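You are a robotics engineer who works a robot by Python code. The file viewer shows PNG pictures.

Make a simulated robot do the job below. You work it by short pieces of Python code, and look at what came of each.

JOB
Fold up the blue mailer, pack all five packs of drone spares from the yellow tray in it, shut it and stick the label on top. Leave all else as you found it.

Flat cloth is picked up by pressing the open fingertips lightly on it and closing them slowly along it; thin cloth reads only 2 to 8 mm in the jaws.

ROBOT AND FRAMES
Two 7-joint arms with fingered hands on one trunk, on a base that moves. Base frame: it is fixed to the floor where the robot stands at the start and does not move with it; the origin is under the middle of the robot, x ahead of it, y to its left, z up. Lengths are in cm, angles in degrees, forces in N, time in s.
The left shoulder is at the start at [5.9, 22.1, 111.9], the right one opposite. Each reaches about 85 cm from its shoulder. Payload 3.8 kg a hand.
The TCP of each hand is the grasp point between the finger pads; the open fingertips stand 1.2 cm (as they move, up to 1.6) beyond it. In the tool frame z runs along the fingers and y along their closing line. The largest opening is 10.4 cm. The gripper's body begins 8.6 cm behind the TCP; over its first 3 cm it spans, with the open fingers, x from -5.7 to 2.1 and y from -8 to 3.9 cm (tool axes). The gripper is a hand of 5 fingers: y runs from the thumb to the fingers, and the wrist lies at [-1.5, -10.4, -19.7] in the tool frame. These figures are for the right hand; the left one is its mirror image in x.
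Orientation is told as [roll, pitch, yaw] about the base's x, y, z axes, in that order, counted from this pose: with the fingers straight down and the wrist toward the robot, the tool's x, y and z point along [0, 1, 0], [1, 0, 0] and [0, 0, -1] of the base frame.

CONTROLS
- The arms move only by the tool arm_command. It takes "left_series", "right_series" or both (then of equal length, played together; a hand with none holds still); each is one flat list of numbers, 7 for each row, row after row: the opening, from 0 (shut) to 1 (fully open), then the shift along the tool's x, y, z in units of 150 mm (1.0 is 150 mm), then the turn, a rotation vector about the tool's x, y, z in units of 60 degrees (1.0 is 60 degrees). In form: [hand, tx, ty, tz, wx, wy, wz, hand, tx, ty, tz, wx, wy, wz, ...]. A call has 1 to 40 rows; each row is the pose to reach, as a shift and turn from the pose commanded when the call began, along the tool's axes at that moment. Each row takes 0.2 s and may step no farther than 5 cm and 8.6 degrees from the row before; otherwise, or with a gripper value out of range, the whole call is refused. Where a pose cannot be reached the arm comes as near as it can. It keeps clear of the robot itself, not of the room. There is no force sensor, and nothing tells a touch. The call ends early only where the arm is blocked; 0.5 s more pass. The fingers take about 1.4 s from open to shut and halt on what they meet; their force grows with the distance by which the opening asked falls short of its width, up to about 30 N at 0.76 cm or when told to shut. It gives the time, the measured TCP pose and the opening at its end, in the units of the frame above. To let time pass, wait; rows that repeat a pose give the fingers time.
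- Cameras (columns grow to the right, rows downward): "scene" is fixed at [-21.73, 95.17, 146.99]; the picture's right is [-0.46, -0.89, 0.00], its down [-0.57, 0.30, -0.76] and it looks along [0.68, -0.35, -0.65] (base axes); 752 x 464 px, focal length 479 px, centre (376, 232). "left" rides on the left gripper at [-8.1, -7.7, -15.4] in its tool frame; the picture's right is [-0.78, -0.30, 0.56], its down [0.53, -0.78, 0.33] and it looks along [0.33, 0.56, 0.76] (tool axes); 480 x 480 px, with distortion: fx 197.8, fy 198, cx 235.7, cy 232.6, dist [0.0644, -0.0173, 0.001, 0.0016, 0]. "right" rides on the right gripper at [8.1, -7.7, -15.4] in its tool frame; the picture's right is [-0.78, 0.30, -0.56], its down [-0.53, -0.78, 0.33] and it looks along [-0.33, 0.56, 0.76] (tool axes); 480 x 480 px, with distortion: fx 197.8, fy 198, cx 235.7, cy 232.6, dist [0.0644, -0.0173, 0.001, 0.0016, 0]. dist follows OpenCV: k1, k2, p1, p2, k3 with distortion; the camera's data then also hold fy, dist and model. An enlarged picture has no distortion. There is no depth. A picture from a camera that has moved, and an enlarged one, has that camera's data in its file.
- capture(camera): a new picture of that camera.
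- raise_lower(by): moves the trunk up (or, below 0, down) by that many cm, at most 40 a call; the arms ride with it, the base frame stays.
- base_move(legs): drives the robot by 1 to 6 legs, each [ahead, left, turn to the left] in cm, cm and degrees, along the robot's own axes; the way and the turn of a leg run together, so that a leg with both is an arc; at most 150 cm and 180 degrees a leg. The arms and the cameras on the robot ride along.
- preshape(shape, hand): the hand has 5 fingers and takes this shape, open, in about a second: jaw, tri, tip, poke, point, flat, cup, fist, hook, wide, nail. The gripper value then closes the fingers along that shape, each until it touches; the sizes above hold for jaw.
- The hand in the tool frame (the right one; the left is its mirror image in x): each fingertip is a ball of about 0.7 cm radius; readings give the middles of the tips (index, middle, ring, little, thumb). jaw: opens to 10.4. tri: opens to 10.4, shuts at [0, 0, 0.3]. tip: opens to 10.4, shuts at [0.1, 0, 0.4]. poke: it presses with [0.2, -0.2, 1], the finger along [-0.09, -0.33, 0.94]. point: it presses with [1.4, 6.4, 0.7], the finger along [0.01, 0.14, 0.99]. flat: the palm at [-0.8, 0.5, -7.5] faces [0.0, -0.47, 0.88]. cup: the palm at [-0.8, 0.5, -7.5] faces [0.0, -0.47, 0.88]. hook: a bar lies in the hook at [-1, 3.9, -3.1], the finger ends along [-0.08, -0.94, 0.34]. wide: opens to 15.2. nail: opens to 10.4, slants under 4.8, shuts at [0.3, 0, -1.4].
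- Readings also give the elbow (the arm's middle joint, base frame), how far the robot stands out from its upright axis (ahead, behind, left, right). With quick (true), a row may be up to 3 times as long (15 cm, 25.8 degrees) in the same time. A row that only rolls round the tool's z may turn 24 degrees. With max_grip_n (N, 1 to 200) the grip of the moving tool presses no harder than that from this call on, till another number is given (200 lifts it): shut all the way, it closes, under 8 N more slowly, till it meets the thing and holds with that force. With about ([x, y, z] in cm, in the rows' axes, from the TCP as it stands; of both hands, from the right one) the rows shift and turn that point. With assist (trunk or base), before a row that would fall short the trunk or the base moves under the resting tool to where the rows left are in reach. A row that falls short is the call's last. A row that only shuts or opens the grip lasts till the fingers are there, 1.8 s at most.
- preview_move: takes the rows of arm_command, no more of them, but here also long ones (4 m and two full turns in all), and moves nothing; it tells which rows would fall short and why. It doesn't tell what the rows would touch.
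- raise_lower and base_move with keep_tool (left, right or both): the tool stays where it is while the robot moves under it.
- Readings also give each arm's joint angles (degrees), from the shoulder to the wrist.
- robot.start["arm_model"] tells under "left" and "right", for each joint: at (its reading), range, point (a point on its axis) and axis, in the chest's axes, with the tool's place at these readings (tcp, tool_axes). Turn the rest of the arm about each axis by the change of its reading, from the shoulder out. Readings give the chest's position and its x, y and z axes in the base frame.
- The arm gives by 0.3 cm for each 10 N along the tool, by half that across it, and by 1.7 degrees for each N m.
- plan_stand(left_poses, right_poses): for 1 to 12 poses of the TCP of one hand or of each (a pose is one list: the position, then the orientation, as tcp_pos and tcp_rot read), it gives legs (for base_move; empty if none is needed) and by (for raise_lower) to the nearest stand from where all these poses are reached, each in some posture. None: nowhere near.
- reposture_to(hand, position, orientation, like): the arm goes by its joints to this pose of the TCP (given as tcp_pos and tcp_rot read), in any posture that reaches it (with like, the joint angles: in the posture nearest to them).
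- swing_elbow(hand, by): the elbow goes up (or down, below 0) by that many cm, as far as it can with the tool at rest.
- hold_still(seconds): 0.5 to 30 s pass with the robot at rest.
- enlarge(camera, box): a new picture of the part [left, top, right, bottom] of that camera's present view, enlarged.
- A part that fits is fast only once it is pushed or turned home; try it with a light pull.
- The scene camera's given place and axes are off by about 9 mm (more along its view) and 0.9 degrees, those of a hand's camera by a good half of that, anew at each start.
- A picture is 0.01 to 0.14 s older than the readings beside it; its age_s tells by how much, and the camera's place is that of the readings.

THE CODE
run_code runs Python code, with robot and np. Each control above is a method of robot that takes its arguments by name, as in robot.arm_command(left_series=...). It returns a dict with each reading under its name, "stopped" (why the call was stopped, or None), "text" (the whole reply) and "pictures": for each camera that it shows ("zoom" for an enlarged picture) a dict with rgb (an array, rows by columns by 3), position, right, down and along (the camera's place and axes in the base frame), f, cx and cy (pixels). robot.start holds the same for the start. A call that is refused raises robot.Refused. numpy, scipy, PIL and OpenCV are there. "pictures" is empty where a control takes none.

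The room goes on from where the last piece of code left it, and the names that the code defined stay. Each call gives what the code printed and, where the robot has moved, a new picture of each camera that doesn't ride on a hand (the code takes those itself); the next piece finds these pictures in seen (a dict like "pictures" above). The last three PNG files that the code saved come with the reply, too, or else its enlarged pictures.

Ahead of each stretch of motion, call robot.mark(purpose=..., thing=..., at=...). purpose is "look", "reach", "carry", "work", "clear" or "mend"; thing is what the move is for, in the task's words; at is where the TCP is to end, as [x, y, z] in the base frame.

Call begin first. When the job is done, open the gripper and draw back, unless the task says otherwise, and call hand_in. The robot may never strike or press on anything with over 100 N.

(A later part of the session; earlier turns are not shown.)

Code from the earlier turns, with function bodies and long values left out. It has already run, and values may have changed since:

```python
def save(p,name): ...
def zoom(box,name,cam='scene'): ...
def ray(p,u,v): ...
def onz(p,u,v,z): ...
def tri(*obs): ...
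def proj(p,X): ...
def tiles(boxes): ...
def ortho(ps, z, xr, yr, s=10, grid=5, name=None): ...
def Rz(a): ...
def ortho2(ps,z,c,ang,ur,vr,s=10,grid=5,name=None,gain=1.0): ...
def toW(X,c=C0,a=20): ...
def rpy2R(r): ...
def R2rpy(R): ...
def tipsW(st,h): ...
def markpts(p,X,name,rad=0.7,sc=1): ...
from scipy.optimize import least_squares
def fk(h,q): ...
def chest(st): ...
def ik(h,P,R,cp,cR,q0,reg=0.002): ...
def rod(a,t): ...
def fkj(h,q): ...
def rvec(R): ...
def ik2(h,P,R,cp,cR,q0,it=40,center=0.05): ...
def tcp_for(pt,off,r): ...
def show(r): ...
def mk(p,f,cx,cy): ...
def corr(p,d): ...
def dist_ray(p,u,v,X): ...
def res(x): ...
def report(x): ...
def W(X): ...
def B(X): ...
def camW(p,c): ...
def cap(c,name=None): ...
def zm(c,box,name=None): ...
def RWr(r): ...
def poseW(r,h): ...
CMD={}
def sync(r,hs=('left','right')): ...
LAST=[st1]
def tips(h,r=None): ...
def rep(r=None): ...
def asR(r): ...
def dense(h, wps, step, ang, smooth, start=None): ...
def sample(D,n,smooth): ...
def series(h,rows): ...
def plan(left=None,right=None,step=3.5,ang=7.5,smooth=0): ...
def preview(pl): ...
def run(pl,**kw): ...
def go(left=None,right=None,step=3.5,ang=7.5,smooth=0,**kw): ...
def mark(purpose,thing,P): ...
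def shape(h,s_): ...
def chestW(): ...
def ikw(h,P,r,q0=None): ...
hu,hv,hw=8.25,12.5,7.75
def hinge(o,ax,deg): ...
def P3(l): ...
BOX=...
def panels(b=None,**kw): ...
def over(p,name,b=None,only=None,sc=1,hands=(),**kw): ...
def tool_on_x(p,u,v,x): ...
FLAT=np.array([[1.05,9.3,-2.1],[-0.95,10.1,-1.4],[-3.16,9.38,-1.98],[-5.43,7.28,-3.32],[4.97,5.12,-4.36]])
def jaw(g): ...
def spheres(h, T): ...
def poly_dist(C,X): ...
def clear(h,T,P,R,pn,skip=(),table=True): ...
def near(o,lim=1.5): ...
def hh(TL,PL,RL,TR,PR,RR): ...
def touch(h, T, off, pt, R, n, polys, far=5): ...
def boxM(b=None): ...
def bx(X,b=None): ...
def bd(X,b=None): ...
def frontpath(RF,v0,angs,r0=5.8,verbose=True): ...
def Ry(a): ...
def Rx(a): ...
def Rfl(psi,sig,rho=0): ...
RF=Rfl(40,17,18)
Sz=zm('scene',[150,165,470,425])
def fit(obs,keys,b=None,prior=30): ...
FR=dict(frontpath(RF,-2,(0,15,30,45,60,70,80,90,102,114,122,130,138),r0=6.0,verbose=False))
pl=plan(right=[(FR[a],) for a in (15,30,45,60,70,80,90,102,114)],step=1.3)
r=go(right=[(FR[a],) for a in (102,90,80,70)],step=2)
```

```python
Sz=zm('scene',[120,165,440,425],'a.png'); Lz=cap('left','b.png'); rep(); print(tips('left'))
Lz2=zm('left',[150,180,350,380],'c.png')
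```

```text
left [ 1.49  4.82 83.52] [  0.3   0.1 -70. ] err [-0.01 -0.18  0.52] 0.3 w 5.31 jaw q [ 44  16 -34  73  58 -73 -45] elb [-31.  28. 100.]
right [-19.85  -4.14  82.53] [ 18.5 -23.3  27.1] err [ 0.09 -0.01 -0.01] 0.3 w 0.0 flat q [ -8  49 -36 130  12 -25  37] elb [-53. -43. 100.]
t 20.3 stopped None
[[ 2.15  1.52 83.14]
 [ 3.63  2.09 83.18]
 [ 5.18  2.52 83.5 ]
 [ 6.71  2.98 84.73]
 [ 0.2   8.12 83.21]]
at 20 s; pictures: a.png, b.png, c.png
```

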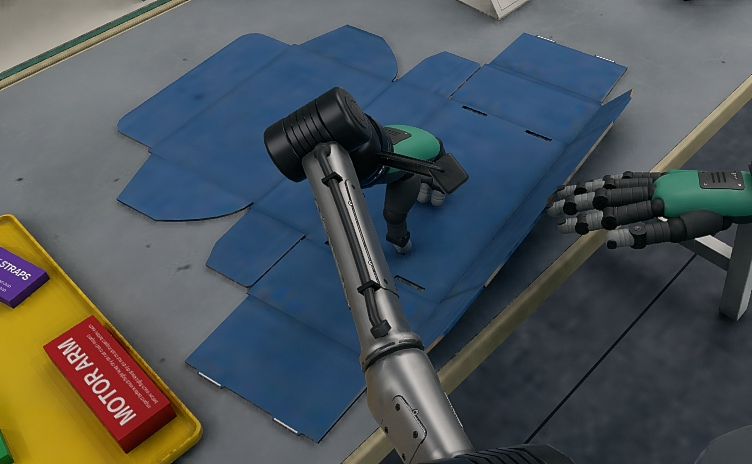

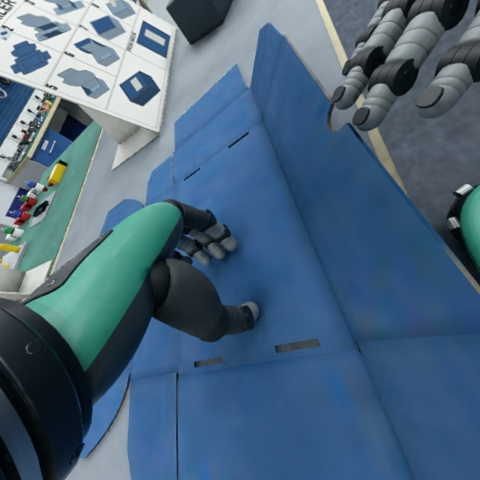

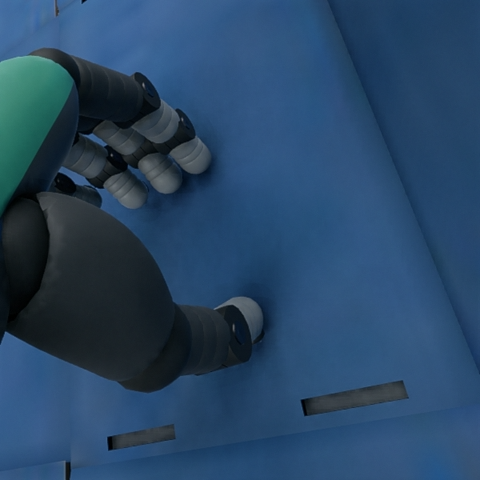

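```python
old=dict(BOX)
f=fit([(Sz,'iR',2,525,32),(Sz,'iR',1,629,68),(Sz,'iL',2,184,362),(Sz,'iL',1,319,441),(Sz,'dL',4,116,198),(Sz,'eFR',2,631,88),(Lz,'eFR',2,269,22),(Lz,'base',3,359,346)],['u','v','yaw','front'],dict(BOX,front=50))
BOX.update(f)
Ra,ta=boxM(old); Rb,tb=boxM(BOX); M=(Rb@Ra.T)[:2,:2]; print('pivot',np.linalg.solve(np.eye(2)-M,tb[:2]-M@ta[:2]))
over(Sz,'a.png'); over(Lz,'b.png')
```

```text
{'u': 3.32, 'v': -0.97, 'yaw': 9.66, 'front': 47.49} res [0.37 0.19 0.19 0.12 0.27 0.65 0.89 0.2 ]
pivot [ 6.41 13.85]
at 20 s; pictures: a.png, b.png
```

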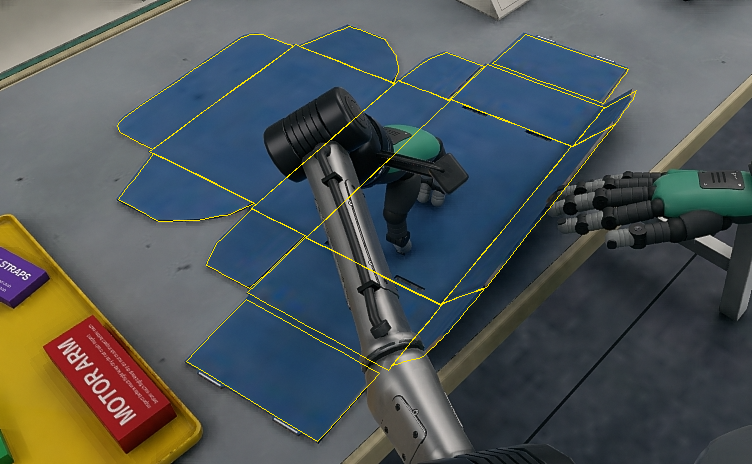

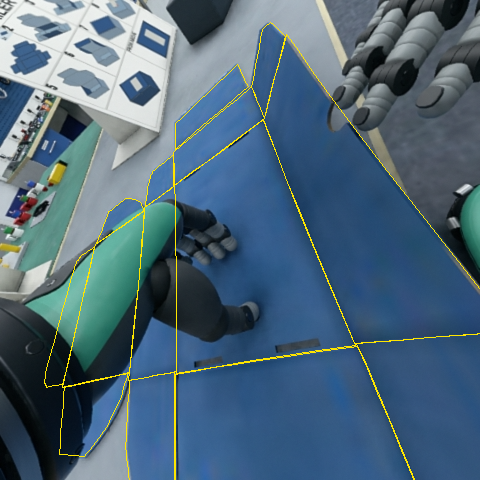

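```python
HOLD=np.array([1.2,2.5,0]); yawH=-80
Ph=bx(HOLD); Rh=[0,0,yawH+BOX['yaw']]; print(Ph,Rh)
mark('mend','hold the blue mailer base down',[Ph[0],Ph[1],82.9])
r=go(left=[([1.7,4.6,84.8],None,0.62,1.5),([Ph[0],Ph[1],85],Rh,1.0,1.2),([Ph[0],Ph[1],83.7],Rh,1.0,0.8)]); rep(); print(tips('left'))
r=go(left=[([Ph[0],Ph[1],82.85],)],step=0.45); rep(); print(tips('left'))
zm('left',[150,180,350,380],'c.png')
```

```text
[ 4.08  1.7  82.2 ] [0, 0, -70.34]
left [ 3.97  1.73 83.64] [ -0.    0.1 -70.6] err [-0.11  0.03 -0.06] 0.3 w 9.77 jaw q [ 50   9 -36  62  57 -71 -48] elb [-28.  25. 102.]
right [-19.79  -4.23  82.65] [ 18.5 -23.1  27. ] err [ 0.15 -0.1   0.11] 0.2 w 0.0 flat q [ -8  49 -36 130  12 -25  37] elb [-53. -43. 100.]
t 21.9 stopped None
[[ 5.25 -3.8  83.26]
 [ 6.96 -3.53 83.17]
 [ 8.46 -2.98 83.63]
 [ 9.85 -2.13 85.53]
 [ 2.04  7.31 83.52]]
left [ 4.16  1.75 83.3 ] [  0.3  -0.9 -70.4] err [0.08 0.06 0.45] 1.0 w 9.67 jaw q [ 50   9 -35  62  58 -70 -48] elb [-29.  25. 101.]
right [-19.95  -4.23  82.52] [ 18.4 -23.1  27.2] err [-0.01 -0.09 -0.02] 0.3 w 0.0 flat q [ -8  49 -36 129  12 -25  37] elb [-53. -43. 100.]
t 22.7 stopped None
[[ 5.47 -3.78 83.02]
 [ 7.18 -3.5  82.94]
 [ 8.69 -2.99 83.36]
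 [10.11 -2.12 85.43]
 [ 2.22  7.33 83.08]]
at 23 s; pictures: scene, c.png
```

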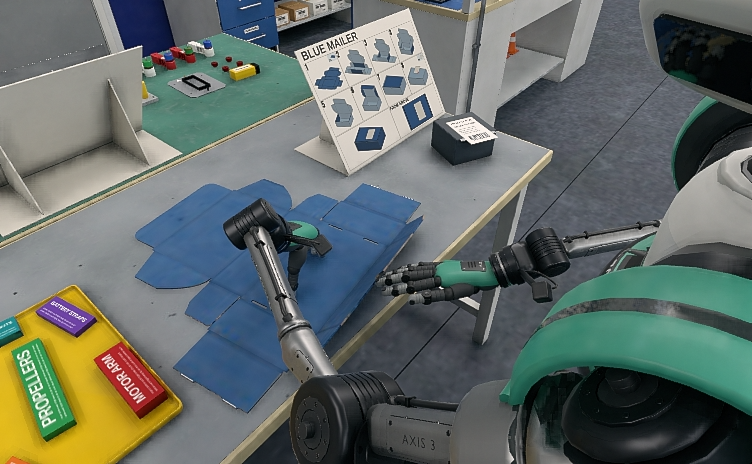

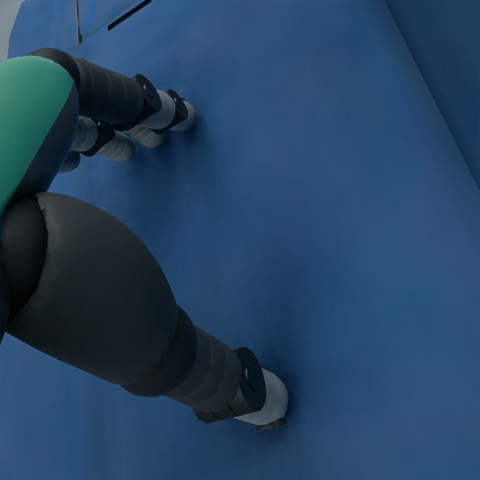

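```python
NB=dict(BOX,u=-8,v=0,yaw=0); cur=dict(BOX)
BOX.update(NB)
RF=Rfl(58,22,18)
FR=dict(frontpath(RF,1.5,(35,50,65,80,90,102,114,122,130),r0=6.0))
BOX.update(cur)
def rigid(h,b0,b1,n=4):
    P,R,g=CMD[h]; R0_,t0=boxM(b0); out=[]
    for s_ in np.linspace(0,1,n+1)[1:]:
        b={k:b0[k]+(b1[k]-b0[k])*s_ for k in ('u','v','yaw','z')}; R1_,t1=boxM(b); D=R1_@R0_.T; out.append((t1+D@(P-t0),D@R))
    return out
wl=rigid('left',cur,NB)
pl=plan(left=wl,right=[(FR[35]+[-1.0,0,1.5],RF)],step=1.0)
for i in range(0,len(pl['left']),2):
    s_=(i+1)/len(pl['left']); b=dict(cur,**{k:cur[k]+(NB[k]-cur[k])*s_ for k in ('u','v','yaw')}); print(i,near(clear('right',FLAT,*pl['right'][i][:2],panels(b)),3))
preview(pl)
```

```text
35 [-29.91  -4.17  79.65] {'front': (-0.0, 'f3')} [-12.  59. -40. 132.  38. -20.   7.] 0.0 12
50 [-28.98  -4.17  81.46] {'front': (-0.0, 'f3')} [ -8.  61. -41. 135.  37. -21.  12.] 0.0 9
65 [-27.96  -4.17  82.69] {'front': (-0.0, 'f3')} [ -4.  63. -43. 135.  38. -22.  15.] 0.0 9
80 [-26.86  -4.17  83.59] {'front': (-0.0, 'f3')} [  0.  64. -45. 136.  39. -23.  16.] 0.0 8
90 [-25.95  -4.17  84.06] {'front': (-0.0, 'f3')} [  4.  64. -46. 135.  41. -24.  16.] 0.0 9
102 [-24.7   -4.17  84.4 ] {'front': (-0.0, 'f3')} [  8.  64. -48. 134.  44. -24.  15.] 0.0 10
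114 [-23.32  -4.17  84.45] {'front': (-0.0, 'f3')} [ 11.  63. -49. 132.  48. -25.  13.] 0.0 12
122 [-22.43  -4.17  84.34] {'front': (-0.0, 'f3')} [ 13.  62. -50. 130.  50. -25.  12.] 0.0 14
130 [-21.49  -4.17  84.03] {'front': (-0.0, 'f3')} [ 15.  61. -51. 128.  52. -25.  10.] 0.0 16
0 {'front': (0.5, 'f1')}
2 {'front': (0.8, 'f2')}
4 {'front': (0.9, 'f2')}
6 {'front': (1.2, 'f2')}
8 {'front': (1.4, 'f2')}
10 {'front': (1.4, 'f3')}
12 rows: every row is in reach
left fingertips at the last pose, as now bent (base frame): [[32.6, 68.1, 82.5], [34.2, 68.8, 82.5], [35.6, 69.6, 82.9], [36.8, 70.7, 84.8], [26.9, 78.2, 82.8]]
right fingertips at the last pose, as now bent (base frame): [[13.0, 65.5, 86.1], [15.6, 66.1, 85.9], [17.4, 64.6, 85.4], [18.8, 61.6, 85.3], [9.6, 62.0, 88.3]]
at 25 s; pictures: scene
```

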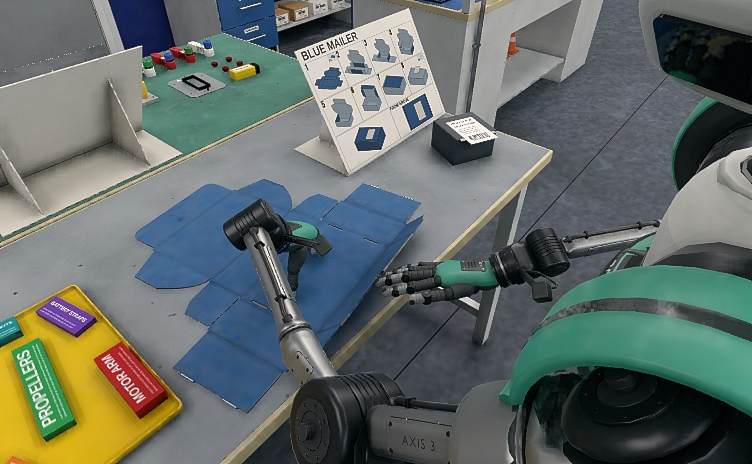

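```python
pl=plan(left=wl,right=[(FR[35]+[-1.0,2.0,1.5],RF)],step=1.0)
mark('carry','blue mailer to the table edge',wl[-1][0])
r=run(pl); rep(); print(tips('left')); BOX.update(NB)
Sz=zm('scene',[150,185,470,445]); over(Sz,'a.png'); Lz=cap('left'); over(Lz,'b.png')
```

```text
left [-6.46  2.27 83.37] [  0.7  -1.3 -79.5] err [ 0.34 -0.23  0.52] 1.6 w 9.61 jaw q [ 35  20 -36  91  59 -76 -45] elb [-34.  30.  97.]
right [-30.84  -2.12  81.15] [ 17.7 -18.1  45.3] err [ 0.06  0.05 -0.  ] 0.2 w 0.0 flat q [ -4  60 -50 136  20 -22  26] elb [-51. -47. 104.]
t 27.7 stopped None
[[-5.76 -3.56 83.2 ]
 [-4.43 -3.19 83.09]
 [-2.75 -3.13 83.49]
 [-1.23 -2.47 85.57]
 [-7.5   8.13 83.13]]
at 28 s; pictures: scene, a.png, b.png
```

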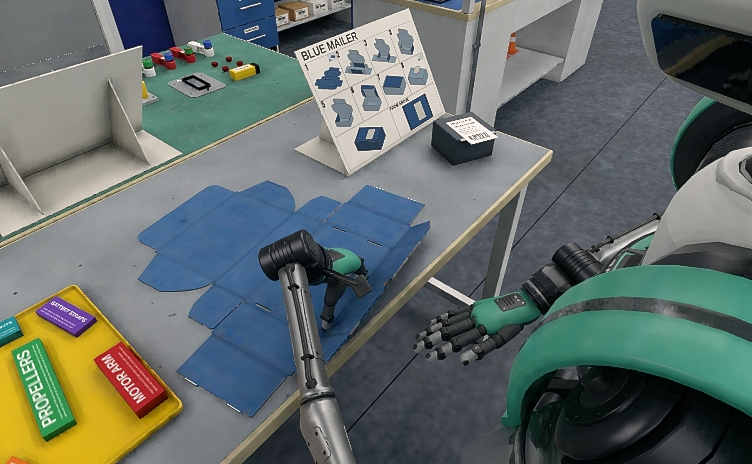

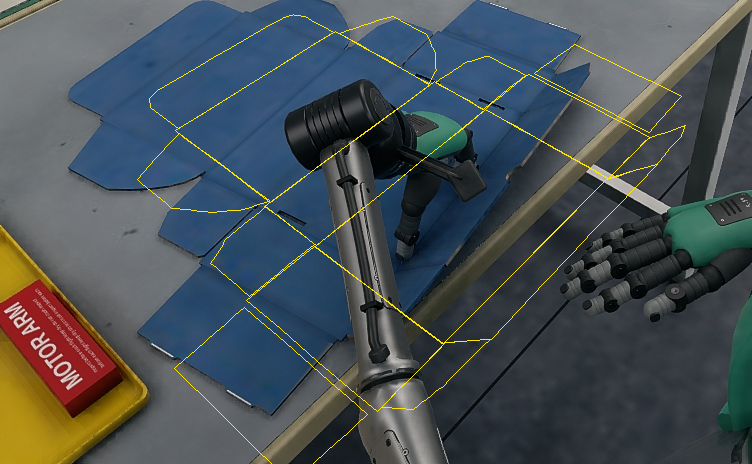

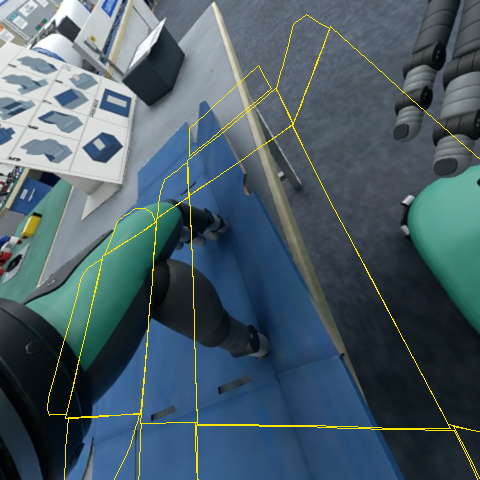

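```python
BOX.update(cur); BOX.update(fit([(Sz,'iR',1,582,37),(Sz,'iL',2,137,332),(Sz,'iL',1,272,413),(Sz,'dL',4,68,166),(Sz,'eFR',2,590,63),(Lz,'base',3,280,373)],['u','v','yaw','front']))
T=np.array(LAST[0]['left_fingertips']); print(T)
Rn=RWr([0,0,-88]); tw=T@Rn.T; print(tw)
Pn=np.array([-16.2-(tw[0,0]+tw[4,0])/2,2.7,83.62]); print(Pn)
P_,R_l,_=CMD['left']
pl=plan(left=[([-6.6,2.4,83.62],[0,0,-80],None,0.4),(Pn,Rn)],step=1.0)
mark('carry','blue mailer to the table edge',Pn)
r=run(pl); rep(); print(tips('left')); BOX.update(NB)
Sz=zm('scene',[150,185,470,445]); over(Sz,'a.png'); Lz=cap('left'); over(Lz,'b.png')
```

```text
{'u': 2.38, 'v': -0.95, 'yaw': 9.62, 'front': 43.18} res [0.06 0.13 0.06 0.25 0.23 0.33]
[[-0.37  5.86  0.3 ]
 [ 1.    5.73  0.42]
 [ 2.67  5.99  0.05]
 [ 4.31  5.67 -2.02]
 [ 0.05 -5.95  0.11]]
[[-0.17 -5.87 -0.3 ]
 [ 1.2  -5.69 -0.42]
 [ 2.88 -5.89 -0.05]
 [ 4.51 -5.52  2.02]
 [-0.16  5.95 -0.11]]
[-16.04   2.7   83.62]
left [-16.13   2.56  83.91] [  0.   -0.3 -87.6] err [-0.09 -0.14  0.29] 0.5 w 9.62 jaw q [ 25  28 -37 110  61 -80 -42] elb [-40.  34.  96.]
right [-30.82  -2.14  81.13] [ 17.7 -18.   45.4] err [ 0.09  0.03 -0.02] 0.2 w 0.0 flat q [ -4  60 -50 136  21 -22  26] elb [-51. -47. 104.]
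t 31.0 stopped None
[[-16.5   -3.03  83.66]
 [-14.71  -3.32  83.51]
 [-13.21  -3.31  83.89]
 [-11.58  -2.91  85.96]
 [-16.27   8.5   83.67]]
at 31 s; pictures: scene, a.png, b.png
```

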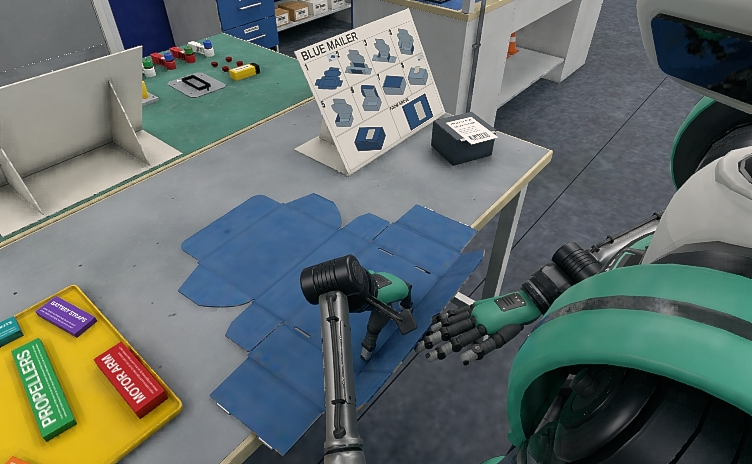

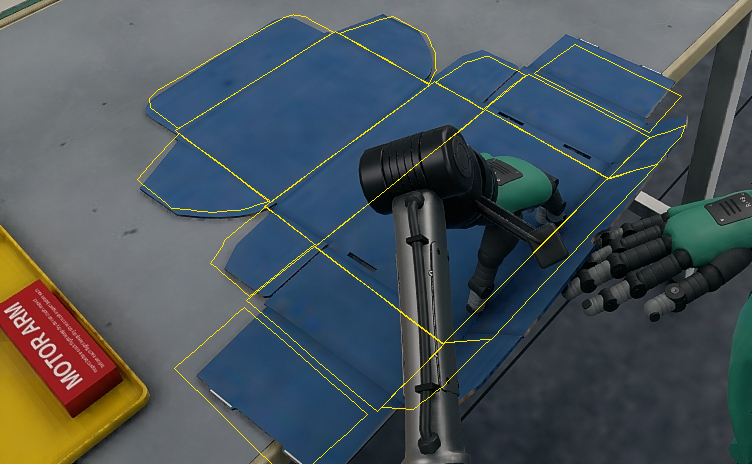

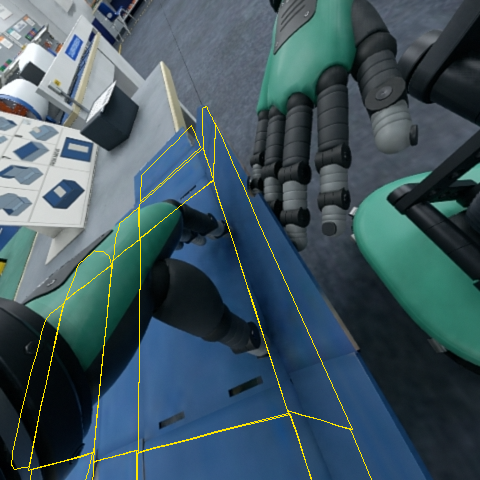

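```python
save(Sz,'a.png'); Sz2=zm('scene',[170,330,380,464],'b.png')
BOX.update(fit([(Sz,'iR',2,566,34),(Sz,'iR',1,676,82),(Sz,'iL',2,196,375),(Sz,'dL',4,138,185),(Sz,'eFR',2,688,116),(Lz,'front',2,357,349)],['u','v','yaw','front']))
over(Sz,'c.png')
```

```text
{'u': -7.92, 'v': -1.35, 'yaw': 3.61, 'front': 38.77} res [0.17 0.15 0.19 0.27 0.08 0.08]
at 31 s; pictures: a.png, b.png, c.png
```

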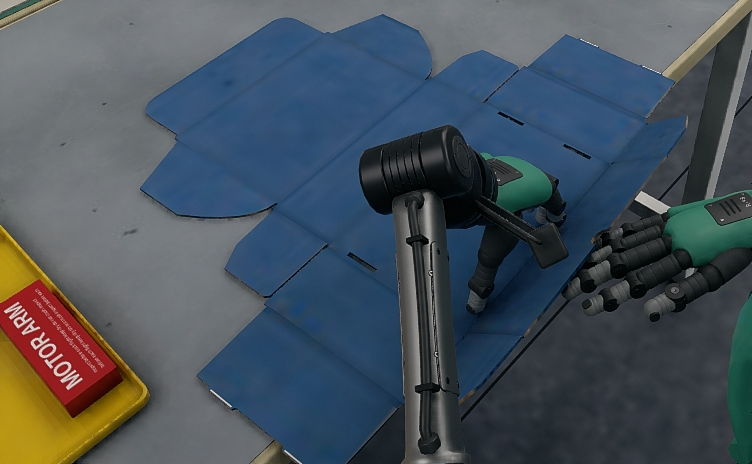

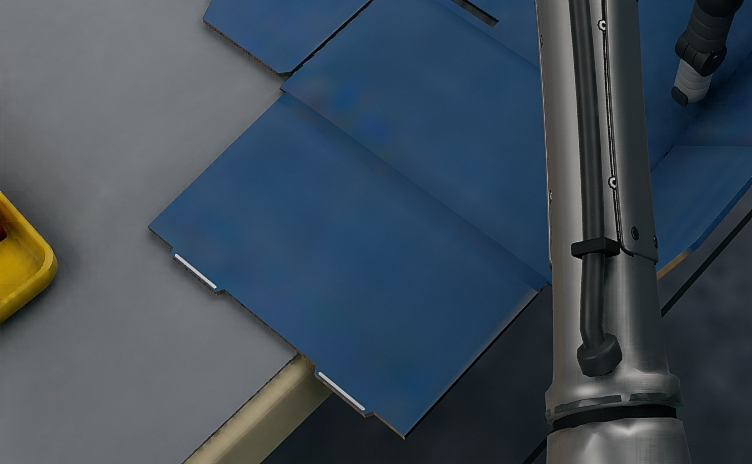

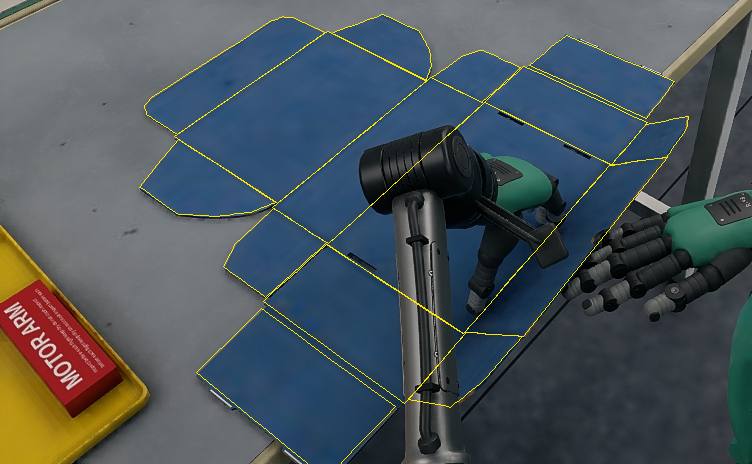

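```python
Ph=bx([1.6,2.5,0]); Rh=[0,0,-84+BOX['yaw']]
mark('work','hold the blue mailer base down',[Ph[0],Ph[1],82.75])
r=go(left=[([-13,2.3,84.6],),([Ph[0]-1,Ph[1],84.5],Rh),([Ph[0],Ph[1],83.7],Rh,None,1.0),([Ph[0],Ph[1],82.75],Rh,None,0.5)],step=2.5); rep(); print(tips('left'))
FR=dict(frontpath(RF,4.5,(40,52,65,80,90,102,112,120,126,132,138),r0=6.2))
print(near(clear('left',jaw(1),*CMD['left'][:2],panels(front=125),skip=('base',),table=False),3),hh(jaw(1),*CMD['left'][:2],FLAT,FR[126],RF))
```

```text
left [-6.47  1.12 83.26] [  0.2  -1.  -80.4] err [ 0.01 -0.12  0.51] 1.0 w 9.63 jaw q [ 36  19 -37  89  60 -76 -45] elb [-34.  30.  97.]
right [-30.87  -2.11  81.11] [ 17.5 -18.   45.3] err [ 0.04  0.06 -0.04] 0.2 w 0.0 flat q [ -4  60 -50 136  20 -22  26] elb [-51. -46. 104.]
t 33.4 stopped None
[[-6.12 -4.77 83.05]
 [-4.32 -4.53 82.94]
 [-2.87 -4.22 83.4 ]
 [-1.29 -3.71 85.39]
 [-7.35  7.   82.95]]
40 [-29.78  -3.42  80.66] {'front': (-0.0, 'f3')} [-13.  58. -39. 134.  36. -23.   8.] 0.0 10
52 [-28.84  -3.36  82.05] {'front': (-0.0, 'f3')} [ -8.  60. -41. 135.  36. -24.  13.] 0.0 9
65 [-27.95  -3.31  83.  ] {'front': (-0.0, 'f3')} [ -4.  61. -43. 136.  36. -24.  15.] 0.0 8
80 [-26.73  -3.23  83.85] {'front': (-0.0, 'f3')} [  1.  61. -45. 136.  38. -25.  16.] 0.0 8
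90 [-25.78  -3.17  84.26] {'front': (-0.0, 'f3')} [  4.  61. -46. 135.  40. -26.  17.] 0.0 9
102 [-24.51  -3.09  84.53] {'front': (-0.0, 'f3')} [  8.  61. -47. 134.  42. -27.  16.] 0.0 10
112 [-23.37  -3.02  84.54] {'front': (-0.0, 'f3')} [ 10.  60. -49. 132.  45. -27.  15.] 0.0 12
120 [-22.48  -2.96  84.4 ] {'front': (-0.0, 'f3')} [ 12.  59. -49. 130.  47. -27.  13.] 0.0 14
126 [-21.79  -2.92  84.19] {'front': (-0.0, 'f3')} [ 14.  58. -50. 129.  48. -27.  12.] 0.0 15
132 [-21.12  -2.88  83.9 ] {'front': (-0.0, 'f3')} [ 15.  58. -51. 128.  50. -27.  11.] 0.0 16
138 [-20.49  -2.84  83.54] {'front': (-0.0, 'f3')} [ 16.  57. -51. 126.  51. -27.   9.] 0.0 18
{'back': (2.2, 'f3')} (4.4, 'f0', 'f3')
at 33 s; pictures: scene
```

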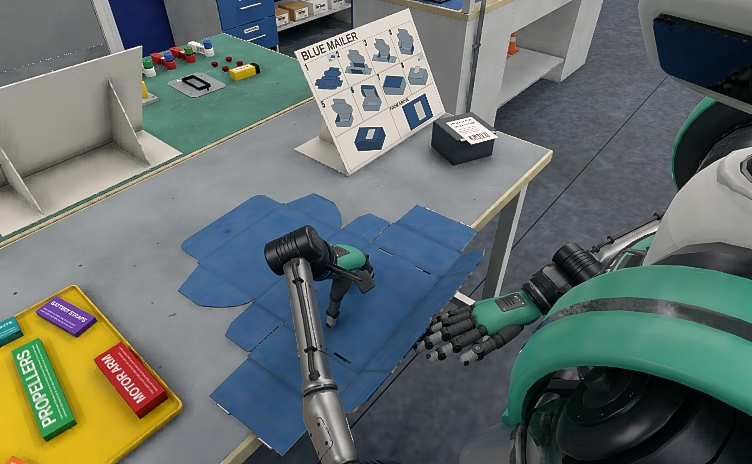

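```python
def frontpose(a,R,v0=3.5,r0=6.4):
    t=np.radians(a); e=np.array([-np.cos(t),0,np.sin(t)]); n=np.array([-np.sin(t),0,-np.cos(t)])
    pn=panels(front=a); return touch('right',FLAT,FLAT[1],bx(np.array([-hu,v0,0])+e*r0),R,bd(n),[pn['front'],pn['eFR']])
FP={}; qs=np.array(LAST[0]['right_joint angles'])
for a in (45,60,75,90,102,114,126,134,142):
    s_=np.clip((a-45)/60,0,1); R=Rfl(58-15*s_,22+4*s_,18-10*s_); FP[a]=(frontpose(a,R),R)
    qs,er,_,mg=ikw('right',*FP[a],qs); print(a,FP[a][0],near(clear('right',FLAT,*FP[a],panels(front=a))),round(er,1),round(mg),hh(jaw(1),*CMD['left'][:2],FLAT,*FP[a]))
pl=plan(right=[FP[a] for a in (45,60,75,90,102,114,126)],step=1.1); preview(pl)
```

```text
45 [-29.47  -4.4   81.45] {'front': (-0.0, 'f3')} 0.0 9 (12.4, 'f0', 'f3')
60 [-28.45  -4.11  82.9 ] {'front': (-0.0, 'f2')} 0.0 6 (10.8, 'cam', 'f0')
75 [-27.32  -3.82  83.91] {'front': (-0.0, 'f2')} 0.0 4 (9.5, 'cam', 'f0')
90 [-25.84  -3.5   84.58] {'front': (-0.0, 'f2')} 0.0 3 (8.3, 'cam', 'f0')
102 [-24.46  -3.23  84.78] {'front': (-0.0, 'f2')} 0.0 4 (7.1, 'f0', 'f2')
114 [-23.09  -3.1   84.63] {'front': (-0.0, 'f2')} 0.0 5 (5.8, 'f0', 'f2')
126 [-21.72  -3.01  84.14] {'front': (-0.0, 'f2')} 0.0 8 (4.6, 'f0', 'f2')
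134 [-20.9   -2.96  83.66] {'front': (-0.0, 'f2')} 0.0 10 (4.0, 'f0', 'f2')
142 [-20.12  -2.91  83.02] {'front': (-0.0, 'f2')} 0.0 12 (3.3, 'f0', 'f3')
11 rows: every row is in reach
right fingertips at the last pose, as now bent (base frame): [[21.8, 70.1, 88.8], [24.5, 70.2, 88.8], [26.0, 68.3, 88.6], [26.9, 65.1, 89.0], [17.6, 67.5, 90.6]]
at 35 s; pictures: scene
```

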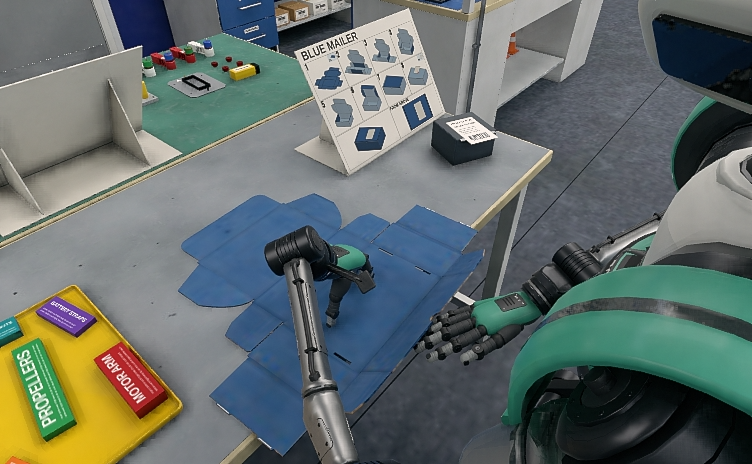

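```python
mark('work','fold the blue mailer front wall',FP[126][0])
r=run(pl); rep()
Lz=cap('left'); over(Lz,'a.png',front=126); Sz=zm('scene',[200,200,500,440]); over(Sz,'b.png',front=126)
```

```text
left [-6.44  1.11 83.26] [  0.3  -1.  -80.3] err [ 0.04 -0.13  0.51] 1.0 w 9.47 jaw q [ 36  19 -37  89  60 -76 -45] elb [-34.  30.  98.]
right [-21.82  -2.86  84.36] [  7.  -16.4  37.8] err [-0.1   0.16  0.22] 0.9 w 0.0 flat q [  2  49 -44 136  14 -43  30] elb [-50. -43. 100.]
t 38.1 stopped None
at 38 s; pictures: scene, a.png, b.png
```

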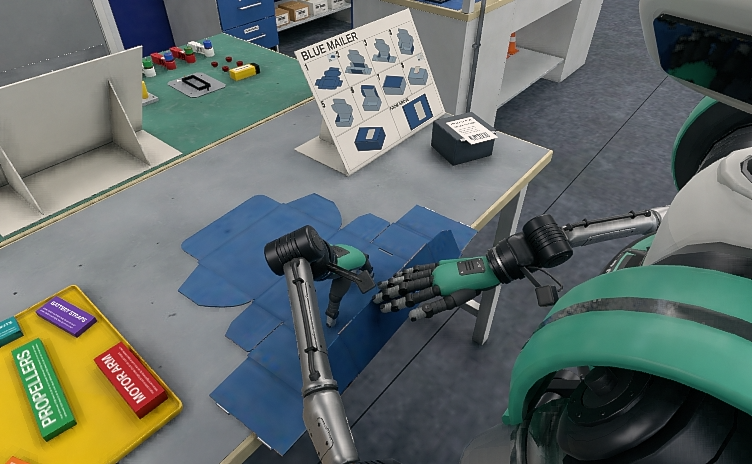

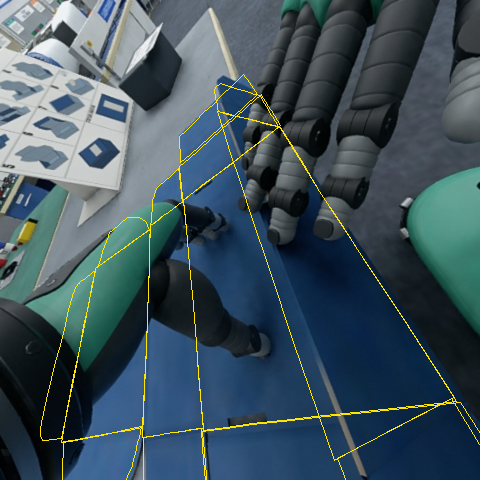

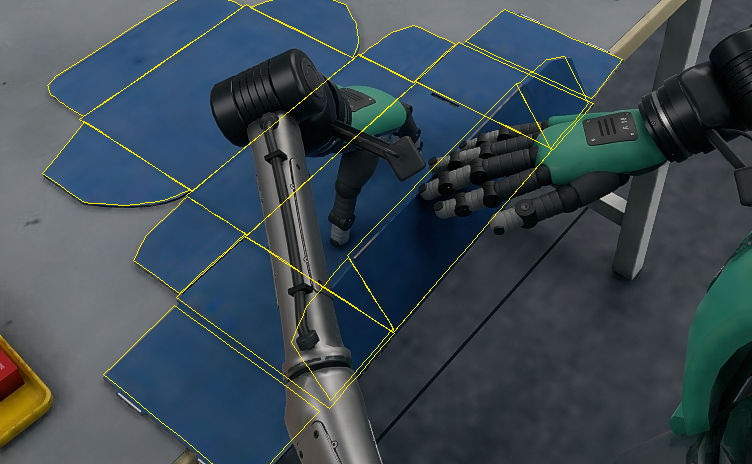

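```python
r=go(right=[FP[134]],step=0.6)
Lz0=cap('left'); over(Lz0,'a.png',front=130)
mark('clear','blue mailer front wall',FP[75][0])
r=go(right=[FP[a] for a in (114,102,90,75)],step=1.8); rep()
Lz=cap('left'); over(Lz,'b.png',front=90); Sz=zm('scene',[330,200,500,420]); save(Sz,'c.png')
```

```text
left [-6.45  1.03 83.23] [  0.3  -1.1 -80.3] err [ 0.03 -0.21  0.48] 1.1 w 9.47 jaw q [ 36  19 -37  89  60 -76 -45] elb [-34.  30.  97.]
right [-27.28  -3.61  84.55] [ 11.3 -20.   41.5] err [0.04 0.21 0.64] 3.1 w 0.0 flat q [ -9  59 -41 141  12 -30  32] elb [-52. -47. 104.]
t 42.7 stopped None
at 43 s; pictures: scene, a.png, b.png, c.png
```

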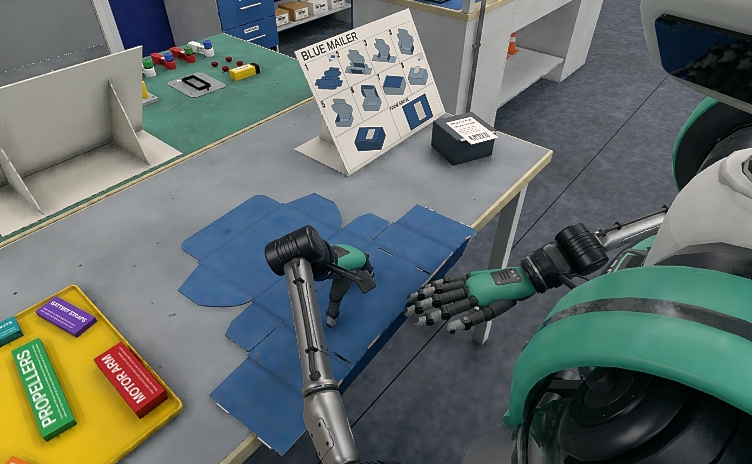

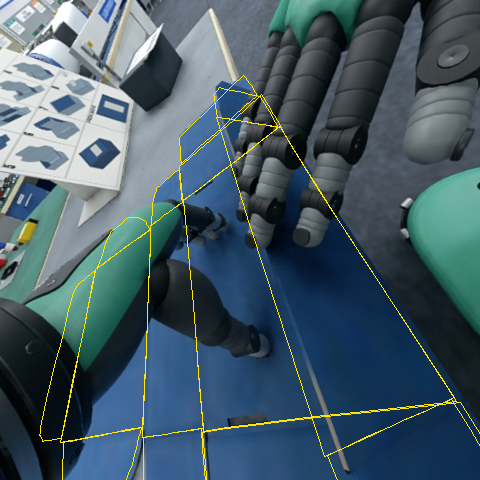

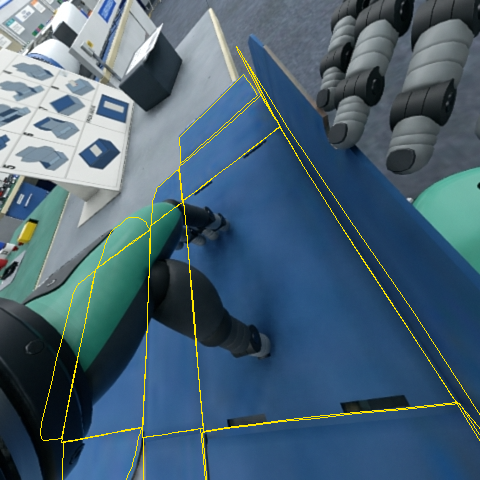

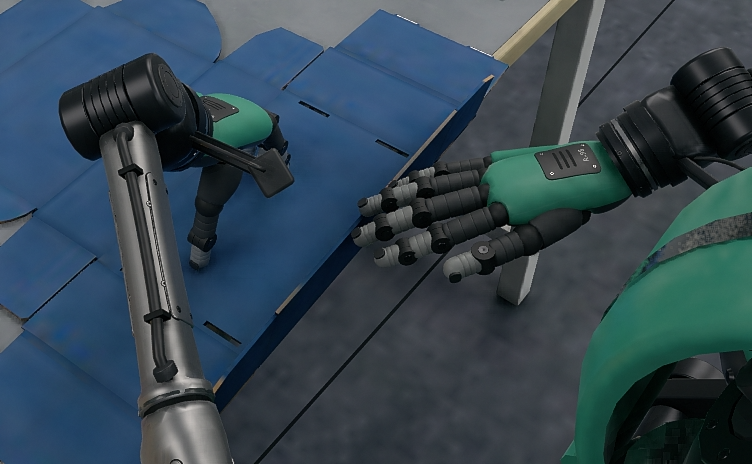

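```python
f=fit([(Sz,'eFR',3,492,75),(Sz,'front',2,214,388),(Lz,'eFR',3,251,35)],['front'],dict(BOX,front=78)); 
f0=fit([(Lz0,'front',2,347,472)],['front'],dict(BOX,front=125))
BOX.update(f); print(near(clear('right',np.array(LAST[0]['right_fingertips']),*poseW(LAST[0],'right'),panels()),3)); over(Sz,'a.png')
zm('left',[290,60,420,190],'b.png')
```

```text
{'front': 76.83} res [0.78 6.54 0.05]
{'front': 121.82} res [0.15]
{'front': (-0.3, 'f2')}
at 45 s; pictures: a.png, b.png
```

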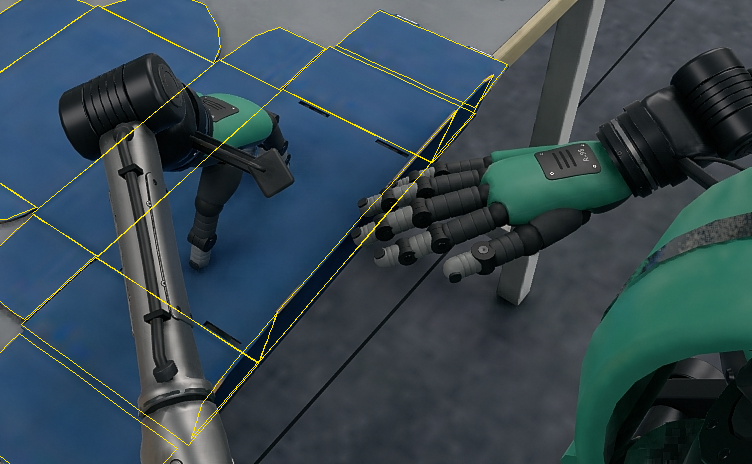

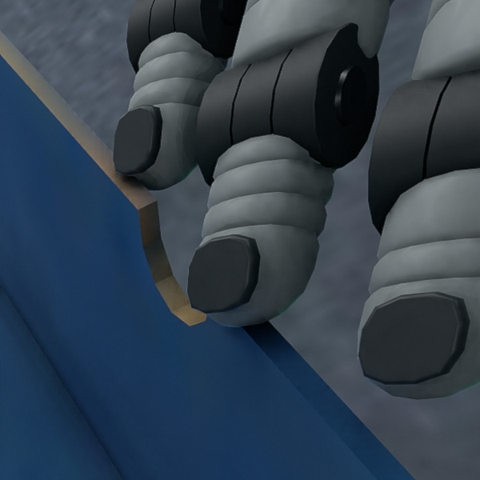

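```python
for a in (75,80,85,90,95):
    print(a,clear('right',FLAT,np.array([-15.76,-4.44,83.53]),RWr([18.7,-23.3,26.8]),panels(dict(BOX,u=3.32,v=-0.97,yaw=9.66),front=a))['front'])
print(LAST[0]['right_fingertips'])
sync(LAST[0],('right',))
FP={}; qs=np.array(LAST[0]['right_joint angles'])
for a,sl,r0 in ((90,27,6.2),(105,30,6.0),(120,34,5.9),(132,38,5.8),(143,42,5.7),(152,45,5.6),(160,47,5.6),(168,48,5.6)):
    R=Rfl(52,sl,8); FP[a]=(frontpose(a,R,v0=2.0,r0=r0),R)
    qs,er,_,mg=ikw('right',*FP[a],qs); print(a,FP[a][0],FP[a][0]+R@FLAT[1],near(clear('right',FLAT,*FP[a],panels(front=a))),round(er,1),round(mg),hh(jaw(1),*CMD['left'][:2],FLAT,*FP[a]),near(clear('left',jaw(1),*CMD['left'][:2],panels(front=a),skip=('base',),table=False),2))
pl=plan(right=[FP[a] for a in (90,105,120,132,143,152,160)],step=1.1); preview(pl)
```

```text
75 (-0.2, 'f1')
80 (0.3, 'f2')
85 (0.9, 'f2')
90 (1.4, 'f2')
95 (1.9, 'f2')
[[1.2, 9.35, -2.04], [-1.14, 10.42, -1.72], [-3.41, 10.16, -3.0], [-5.35, 7.65, -3.75], [4.01, 5.62, -4.71]]
90 [-25.35  -6.06  84.62] [-18.03   0.02  88.4 ] {'front': (-0.0, 'f2')} 0.0 4 (8.3, 'f0', 'f2') {}
105 [-23.76  -6.1   85.13] [-16.32   0.12  88.42] {'front': (-0.0, 'f2')} 0.0 5 (6.6, 'f0', 'f2') {}
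120 [-22.19  -6.16  85.44] [-14.63   0.23  88.06] {'front': (-0.0, 'f2')} 0.0 7 (5.0, 'f0', 'f2') {}
132 [-21.03  -6.2   85.44] [-13.37   0.31  87.38] {'front': (-0.0, 'f2')} 0.0 10 (3.9, 'f0', 'f2') {}
143 [-20.13  -6.23  85.26] [-12.4    0.37  86.51] {'front': (-0.0, 'f2')} 0.0 13 (3.0, 'f0', 'f3') {'front': (1.7, 'th')}
152 [-19.53  -6.23  84.9 ] [-11.77   0.41  85.62] {'front': (-0.0, 'f2')} 0.0 15 (2.3, 'f0', 'f3') {'front': (1.2, 'th')}
160 [-19.06  -6.22  84.45] [-11.28   0.44  84.82] {'front': (-0.0, 'f1')} 0.0 17 (1.8, 'f0', 'f3') {'front': (0.8, 'th')}
168 [-18.74  -6.2   83.9 ] [-10.97   0.46  84.1 ] {'base': (1.1, 'f1'), 'front': (-0.0, 'f1'), 'table': (1.4, 'f1')} 0.0 19 (1.5, 'f0', 'f3') {'front': (0.6, 'th')}
9 rows: every row is in reach
right fingertips at the last pose, as now bent (base frame): [[24.7, 69.6, 84.3], [27.1, 69.9, 83.7], [28.9, 68.5, 84.0], [30.2, 65.5, 85.0], [21.2, 67.4, 87.7]]
at 47 s; pictures: scene
```

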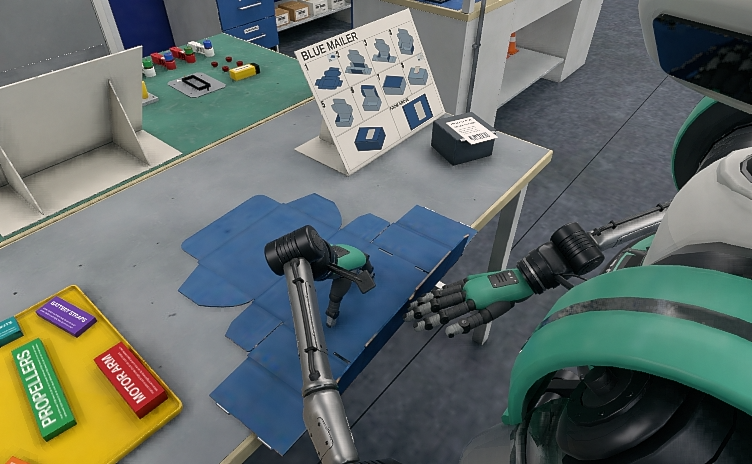

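```python
CMD['right']=[np.array([-27.32,-3.82,83.91]),Rfl(50.5,24,13),1.0]
r=robot.capture(camera='left'); print(r.keys()); print(r['text'][:600])
rr=robot.capture(camera='right')['pictures']['right']
print(W(rr['position']), CMD['right'][0]+CMD['right'][1]@np.array([8.1,-7.7,-15.4]))
Lz=cap('left','a.png'); Sz=zm('scene',[330,200,500,420],'b.png')
pl=plan(right=[FP[a] for a in (90,105,120,132,143,152,160)],step=1.1); preview(pl); print(B(FP[160][0]+FLAT@FP[160][1].T))
```

```text
dict_keys(['stopped', 'text', 'taken', 'pictures'])
taken
[-39.76  -8.22  97.45] [-39.57  -8.5   97.69]
9 rows: every row is in reach
right fingertips at the last pose, as now bent (base frame): [[24.7, 69.7, 85.8], [27.2, 70.1, 85.2], [28.9, 68.6, 85.6], [30.3, 65.5, 86.5], [21.0, 67.4, 89.0]]
[[24.72 69.64 85.78]
 [26.78 69.63 84.82]
 [28.65 68.2  85.25]
 [30.18 65.5  86.56]
 [19.89 67.26 88.77]]
at 50 s; pictures: scene, a.png, b.png
```

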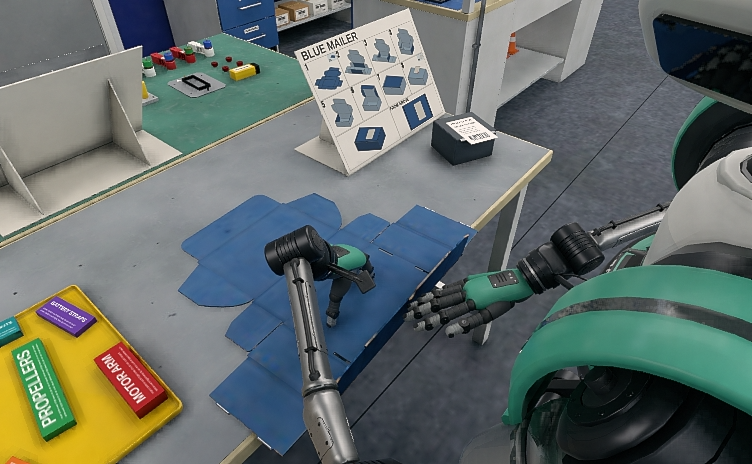

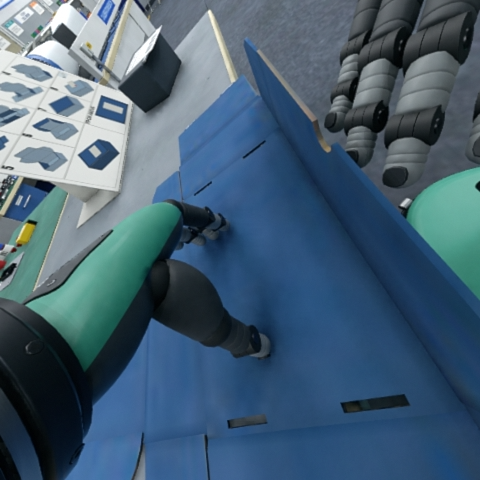

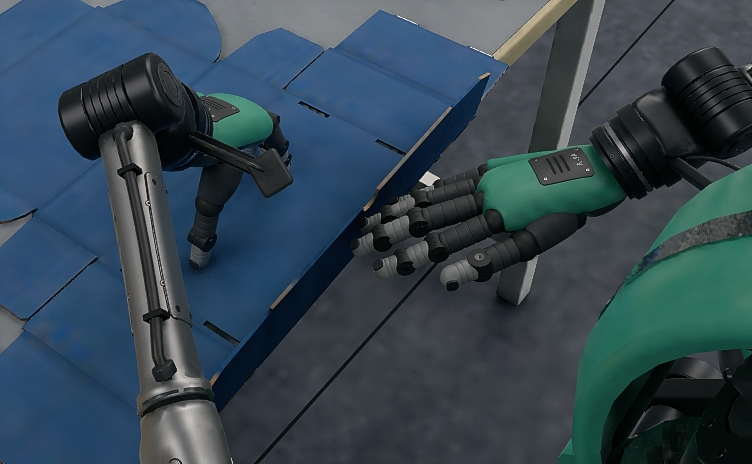

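```python
print(fit([(Sz,'eFR',3,487,73),(Lz,'eFR',3,246,39)],['front'],dict(BOX,front=80)))
mark('work','fold the blue mailer front wall',FP[152][0])
r=go(right=[FP[a] for a in (90,105,120,132,143,152)],step=1.1); rep(); print(r['right_fingertips'])
Lz0=cap('left'); over(Lz0,'a.png',front=145); Sz0=zm('scene',[330,200,500,420]); over(Sz0,'b.png',front=145)
```

```text
{'front': 79.17} res [0.66 0.15]
{'front': 79.17}
left [-6.5   1.   83.23] [  0.3  -1.1 -80.5] err [-0.02 -0.25  0.48] 1.1 w 9.5 jaw q [ 36  19 -37  89  60 -76 -45] elb [-34.  30.  97.]
right [-19.72  -6.11  85.23] [ 5.4  1.7 47.3] err [-0.19  0.12  0.33] 1.7 w 0.0 flat q [ 26  50 -49 130  44 -63  16] elb [-42. -44. 102.]
t 51.9 stopped None
[[1.11, 9.41, -2.13], [-0.48, 10.61, -2.08], [-3.22, 9.71, -2.18], [-5.38, 7.41, -3.28], [4.01, 5.62, -4.71]]
at 52 s; pictures: scene, a.png, b.png
```

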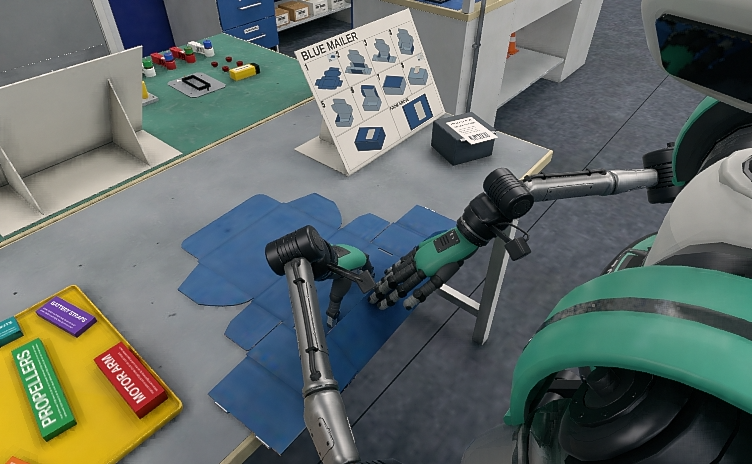

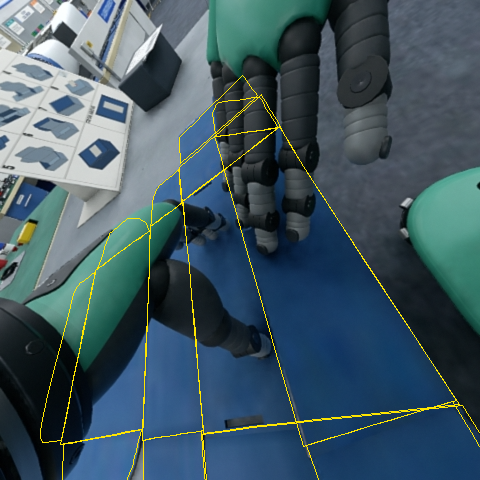

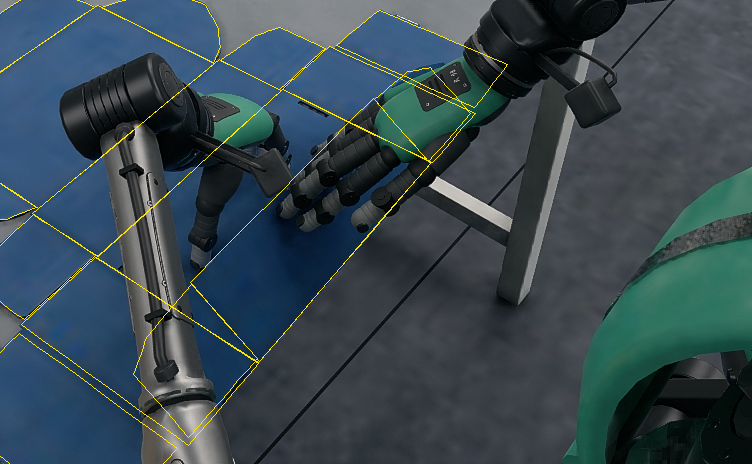

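```python
FLAT[4]=[4.01,5.62,-4.71]
Rr=Rfl(72,35,8); Pr=np.array([-21.5,-12,89])-Rr@FLAT[1]
wp=[FP[132],FP[120],(frontpose(102,Rfl(60,33,8),v0=0,r0=5.9),Rfl(60,33,8)),(frontpose(82,Rfl(68,33,8),v0=-4,r0=5.9),Rfl(68,33,8)),(Pr,Rr)]
for P,R in wp: print(P,ikw('right',P,R)[3],near(clear('right',FLAT,P,R,panels(front=90)),3))
mark('clear','blue mailer front wall',Pr)
r=go(right=wp,step=2.0); rep()
Lz=cap('left'); over(Lz,'a.png',front=90); Sz=zm('scene',[330,200,500,420]); over(Sz,'b.png',front=90)
```

```text
[-21.03  -6.2   85.44] 9.942572211506956 {'front': (-0.8, 'f0')}
[-22.19  -6.16  85.44] 7.392153355125998 {'front': (-0.9, 'f1')}
[-23.7   -9.27  85.65] 6.90237788366619 {'front': (-0.7, 'f2')}
[-25.47 -14.3   84.8 ] 9.230114332975404 {'front': (0.8, 'f3'), 'eFR': (2.4, 'f3')}
[-26.44 -20.63  86.55] 10.39851166033148 {'eFR': (2.4, 'f3')}
left [-6.45  1.1  83.32] [  0.3  -1.2 -80.4] err [ 0.03 -0.14  0.57] 1.2 w 9.98 jaw q [ 36  19 -37  89  60 -76 -45] elb [-34.  30.  97.]
right [-26.12 -20.5   86.58] [ 6.4 -6.9 66.7] err [0.31 0.13 0.03] 0.3 w 0.0 flat q [ 18  97 -49 134 116 -27 -56] elb [-49. -52. 122.]
t 54.7 stopped None
at 55 s; pictures: scene, a.png, b.png
```

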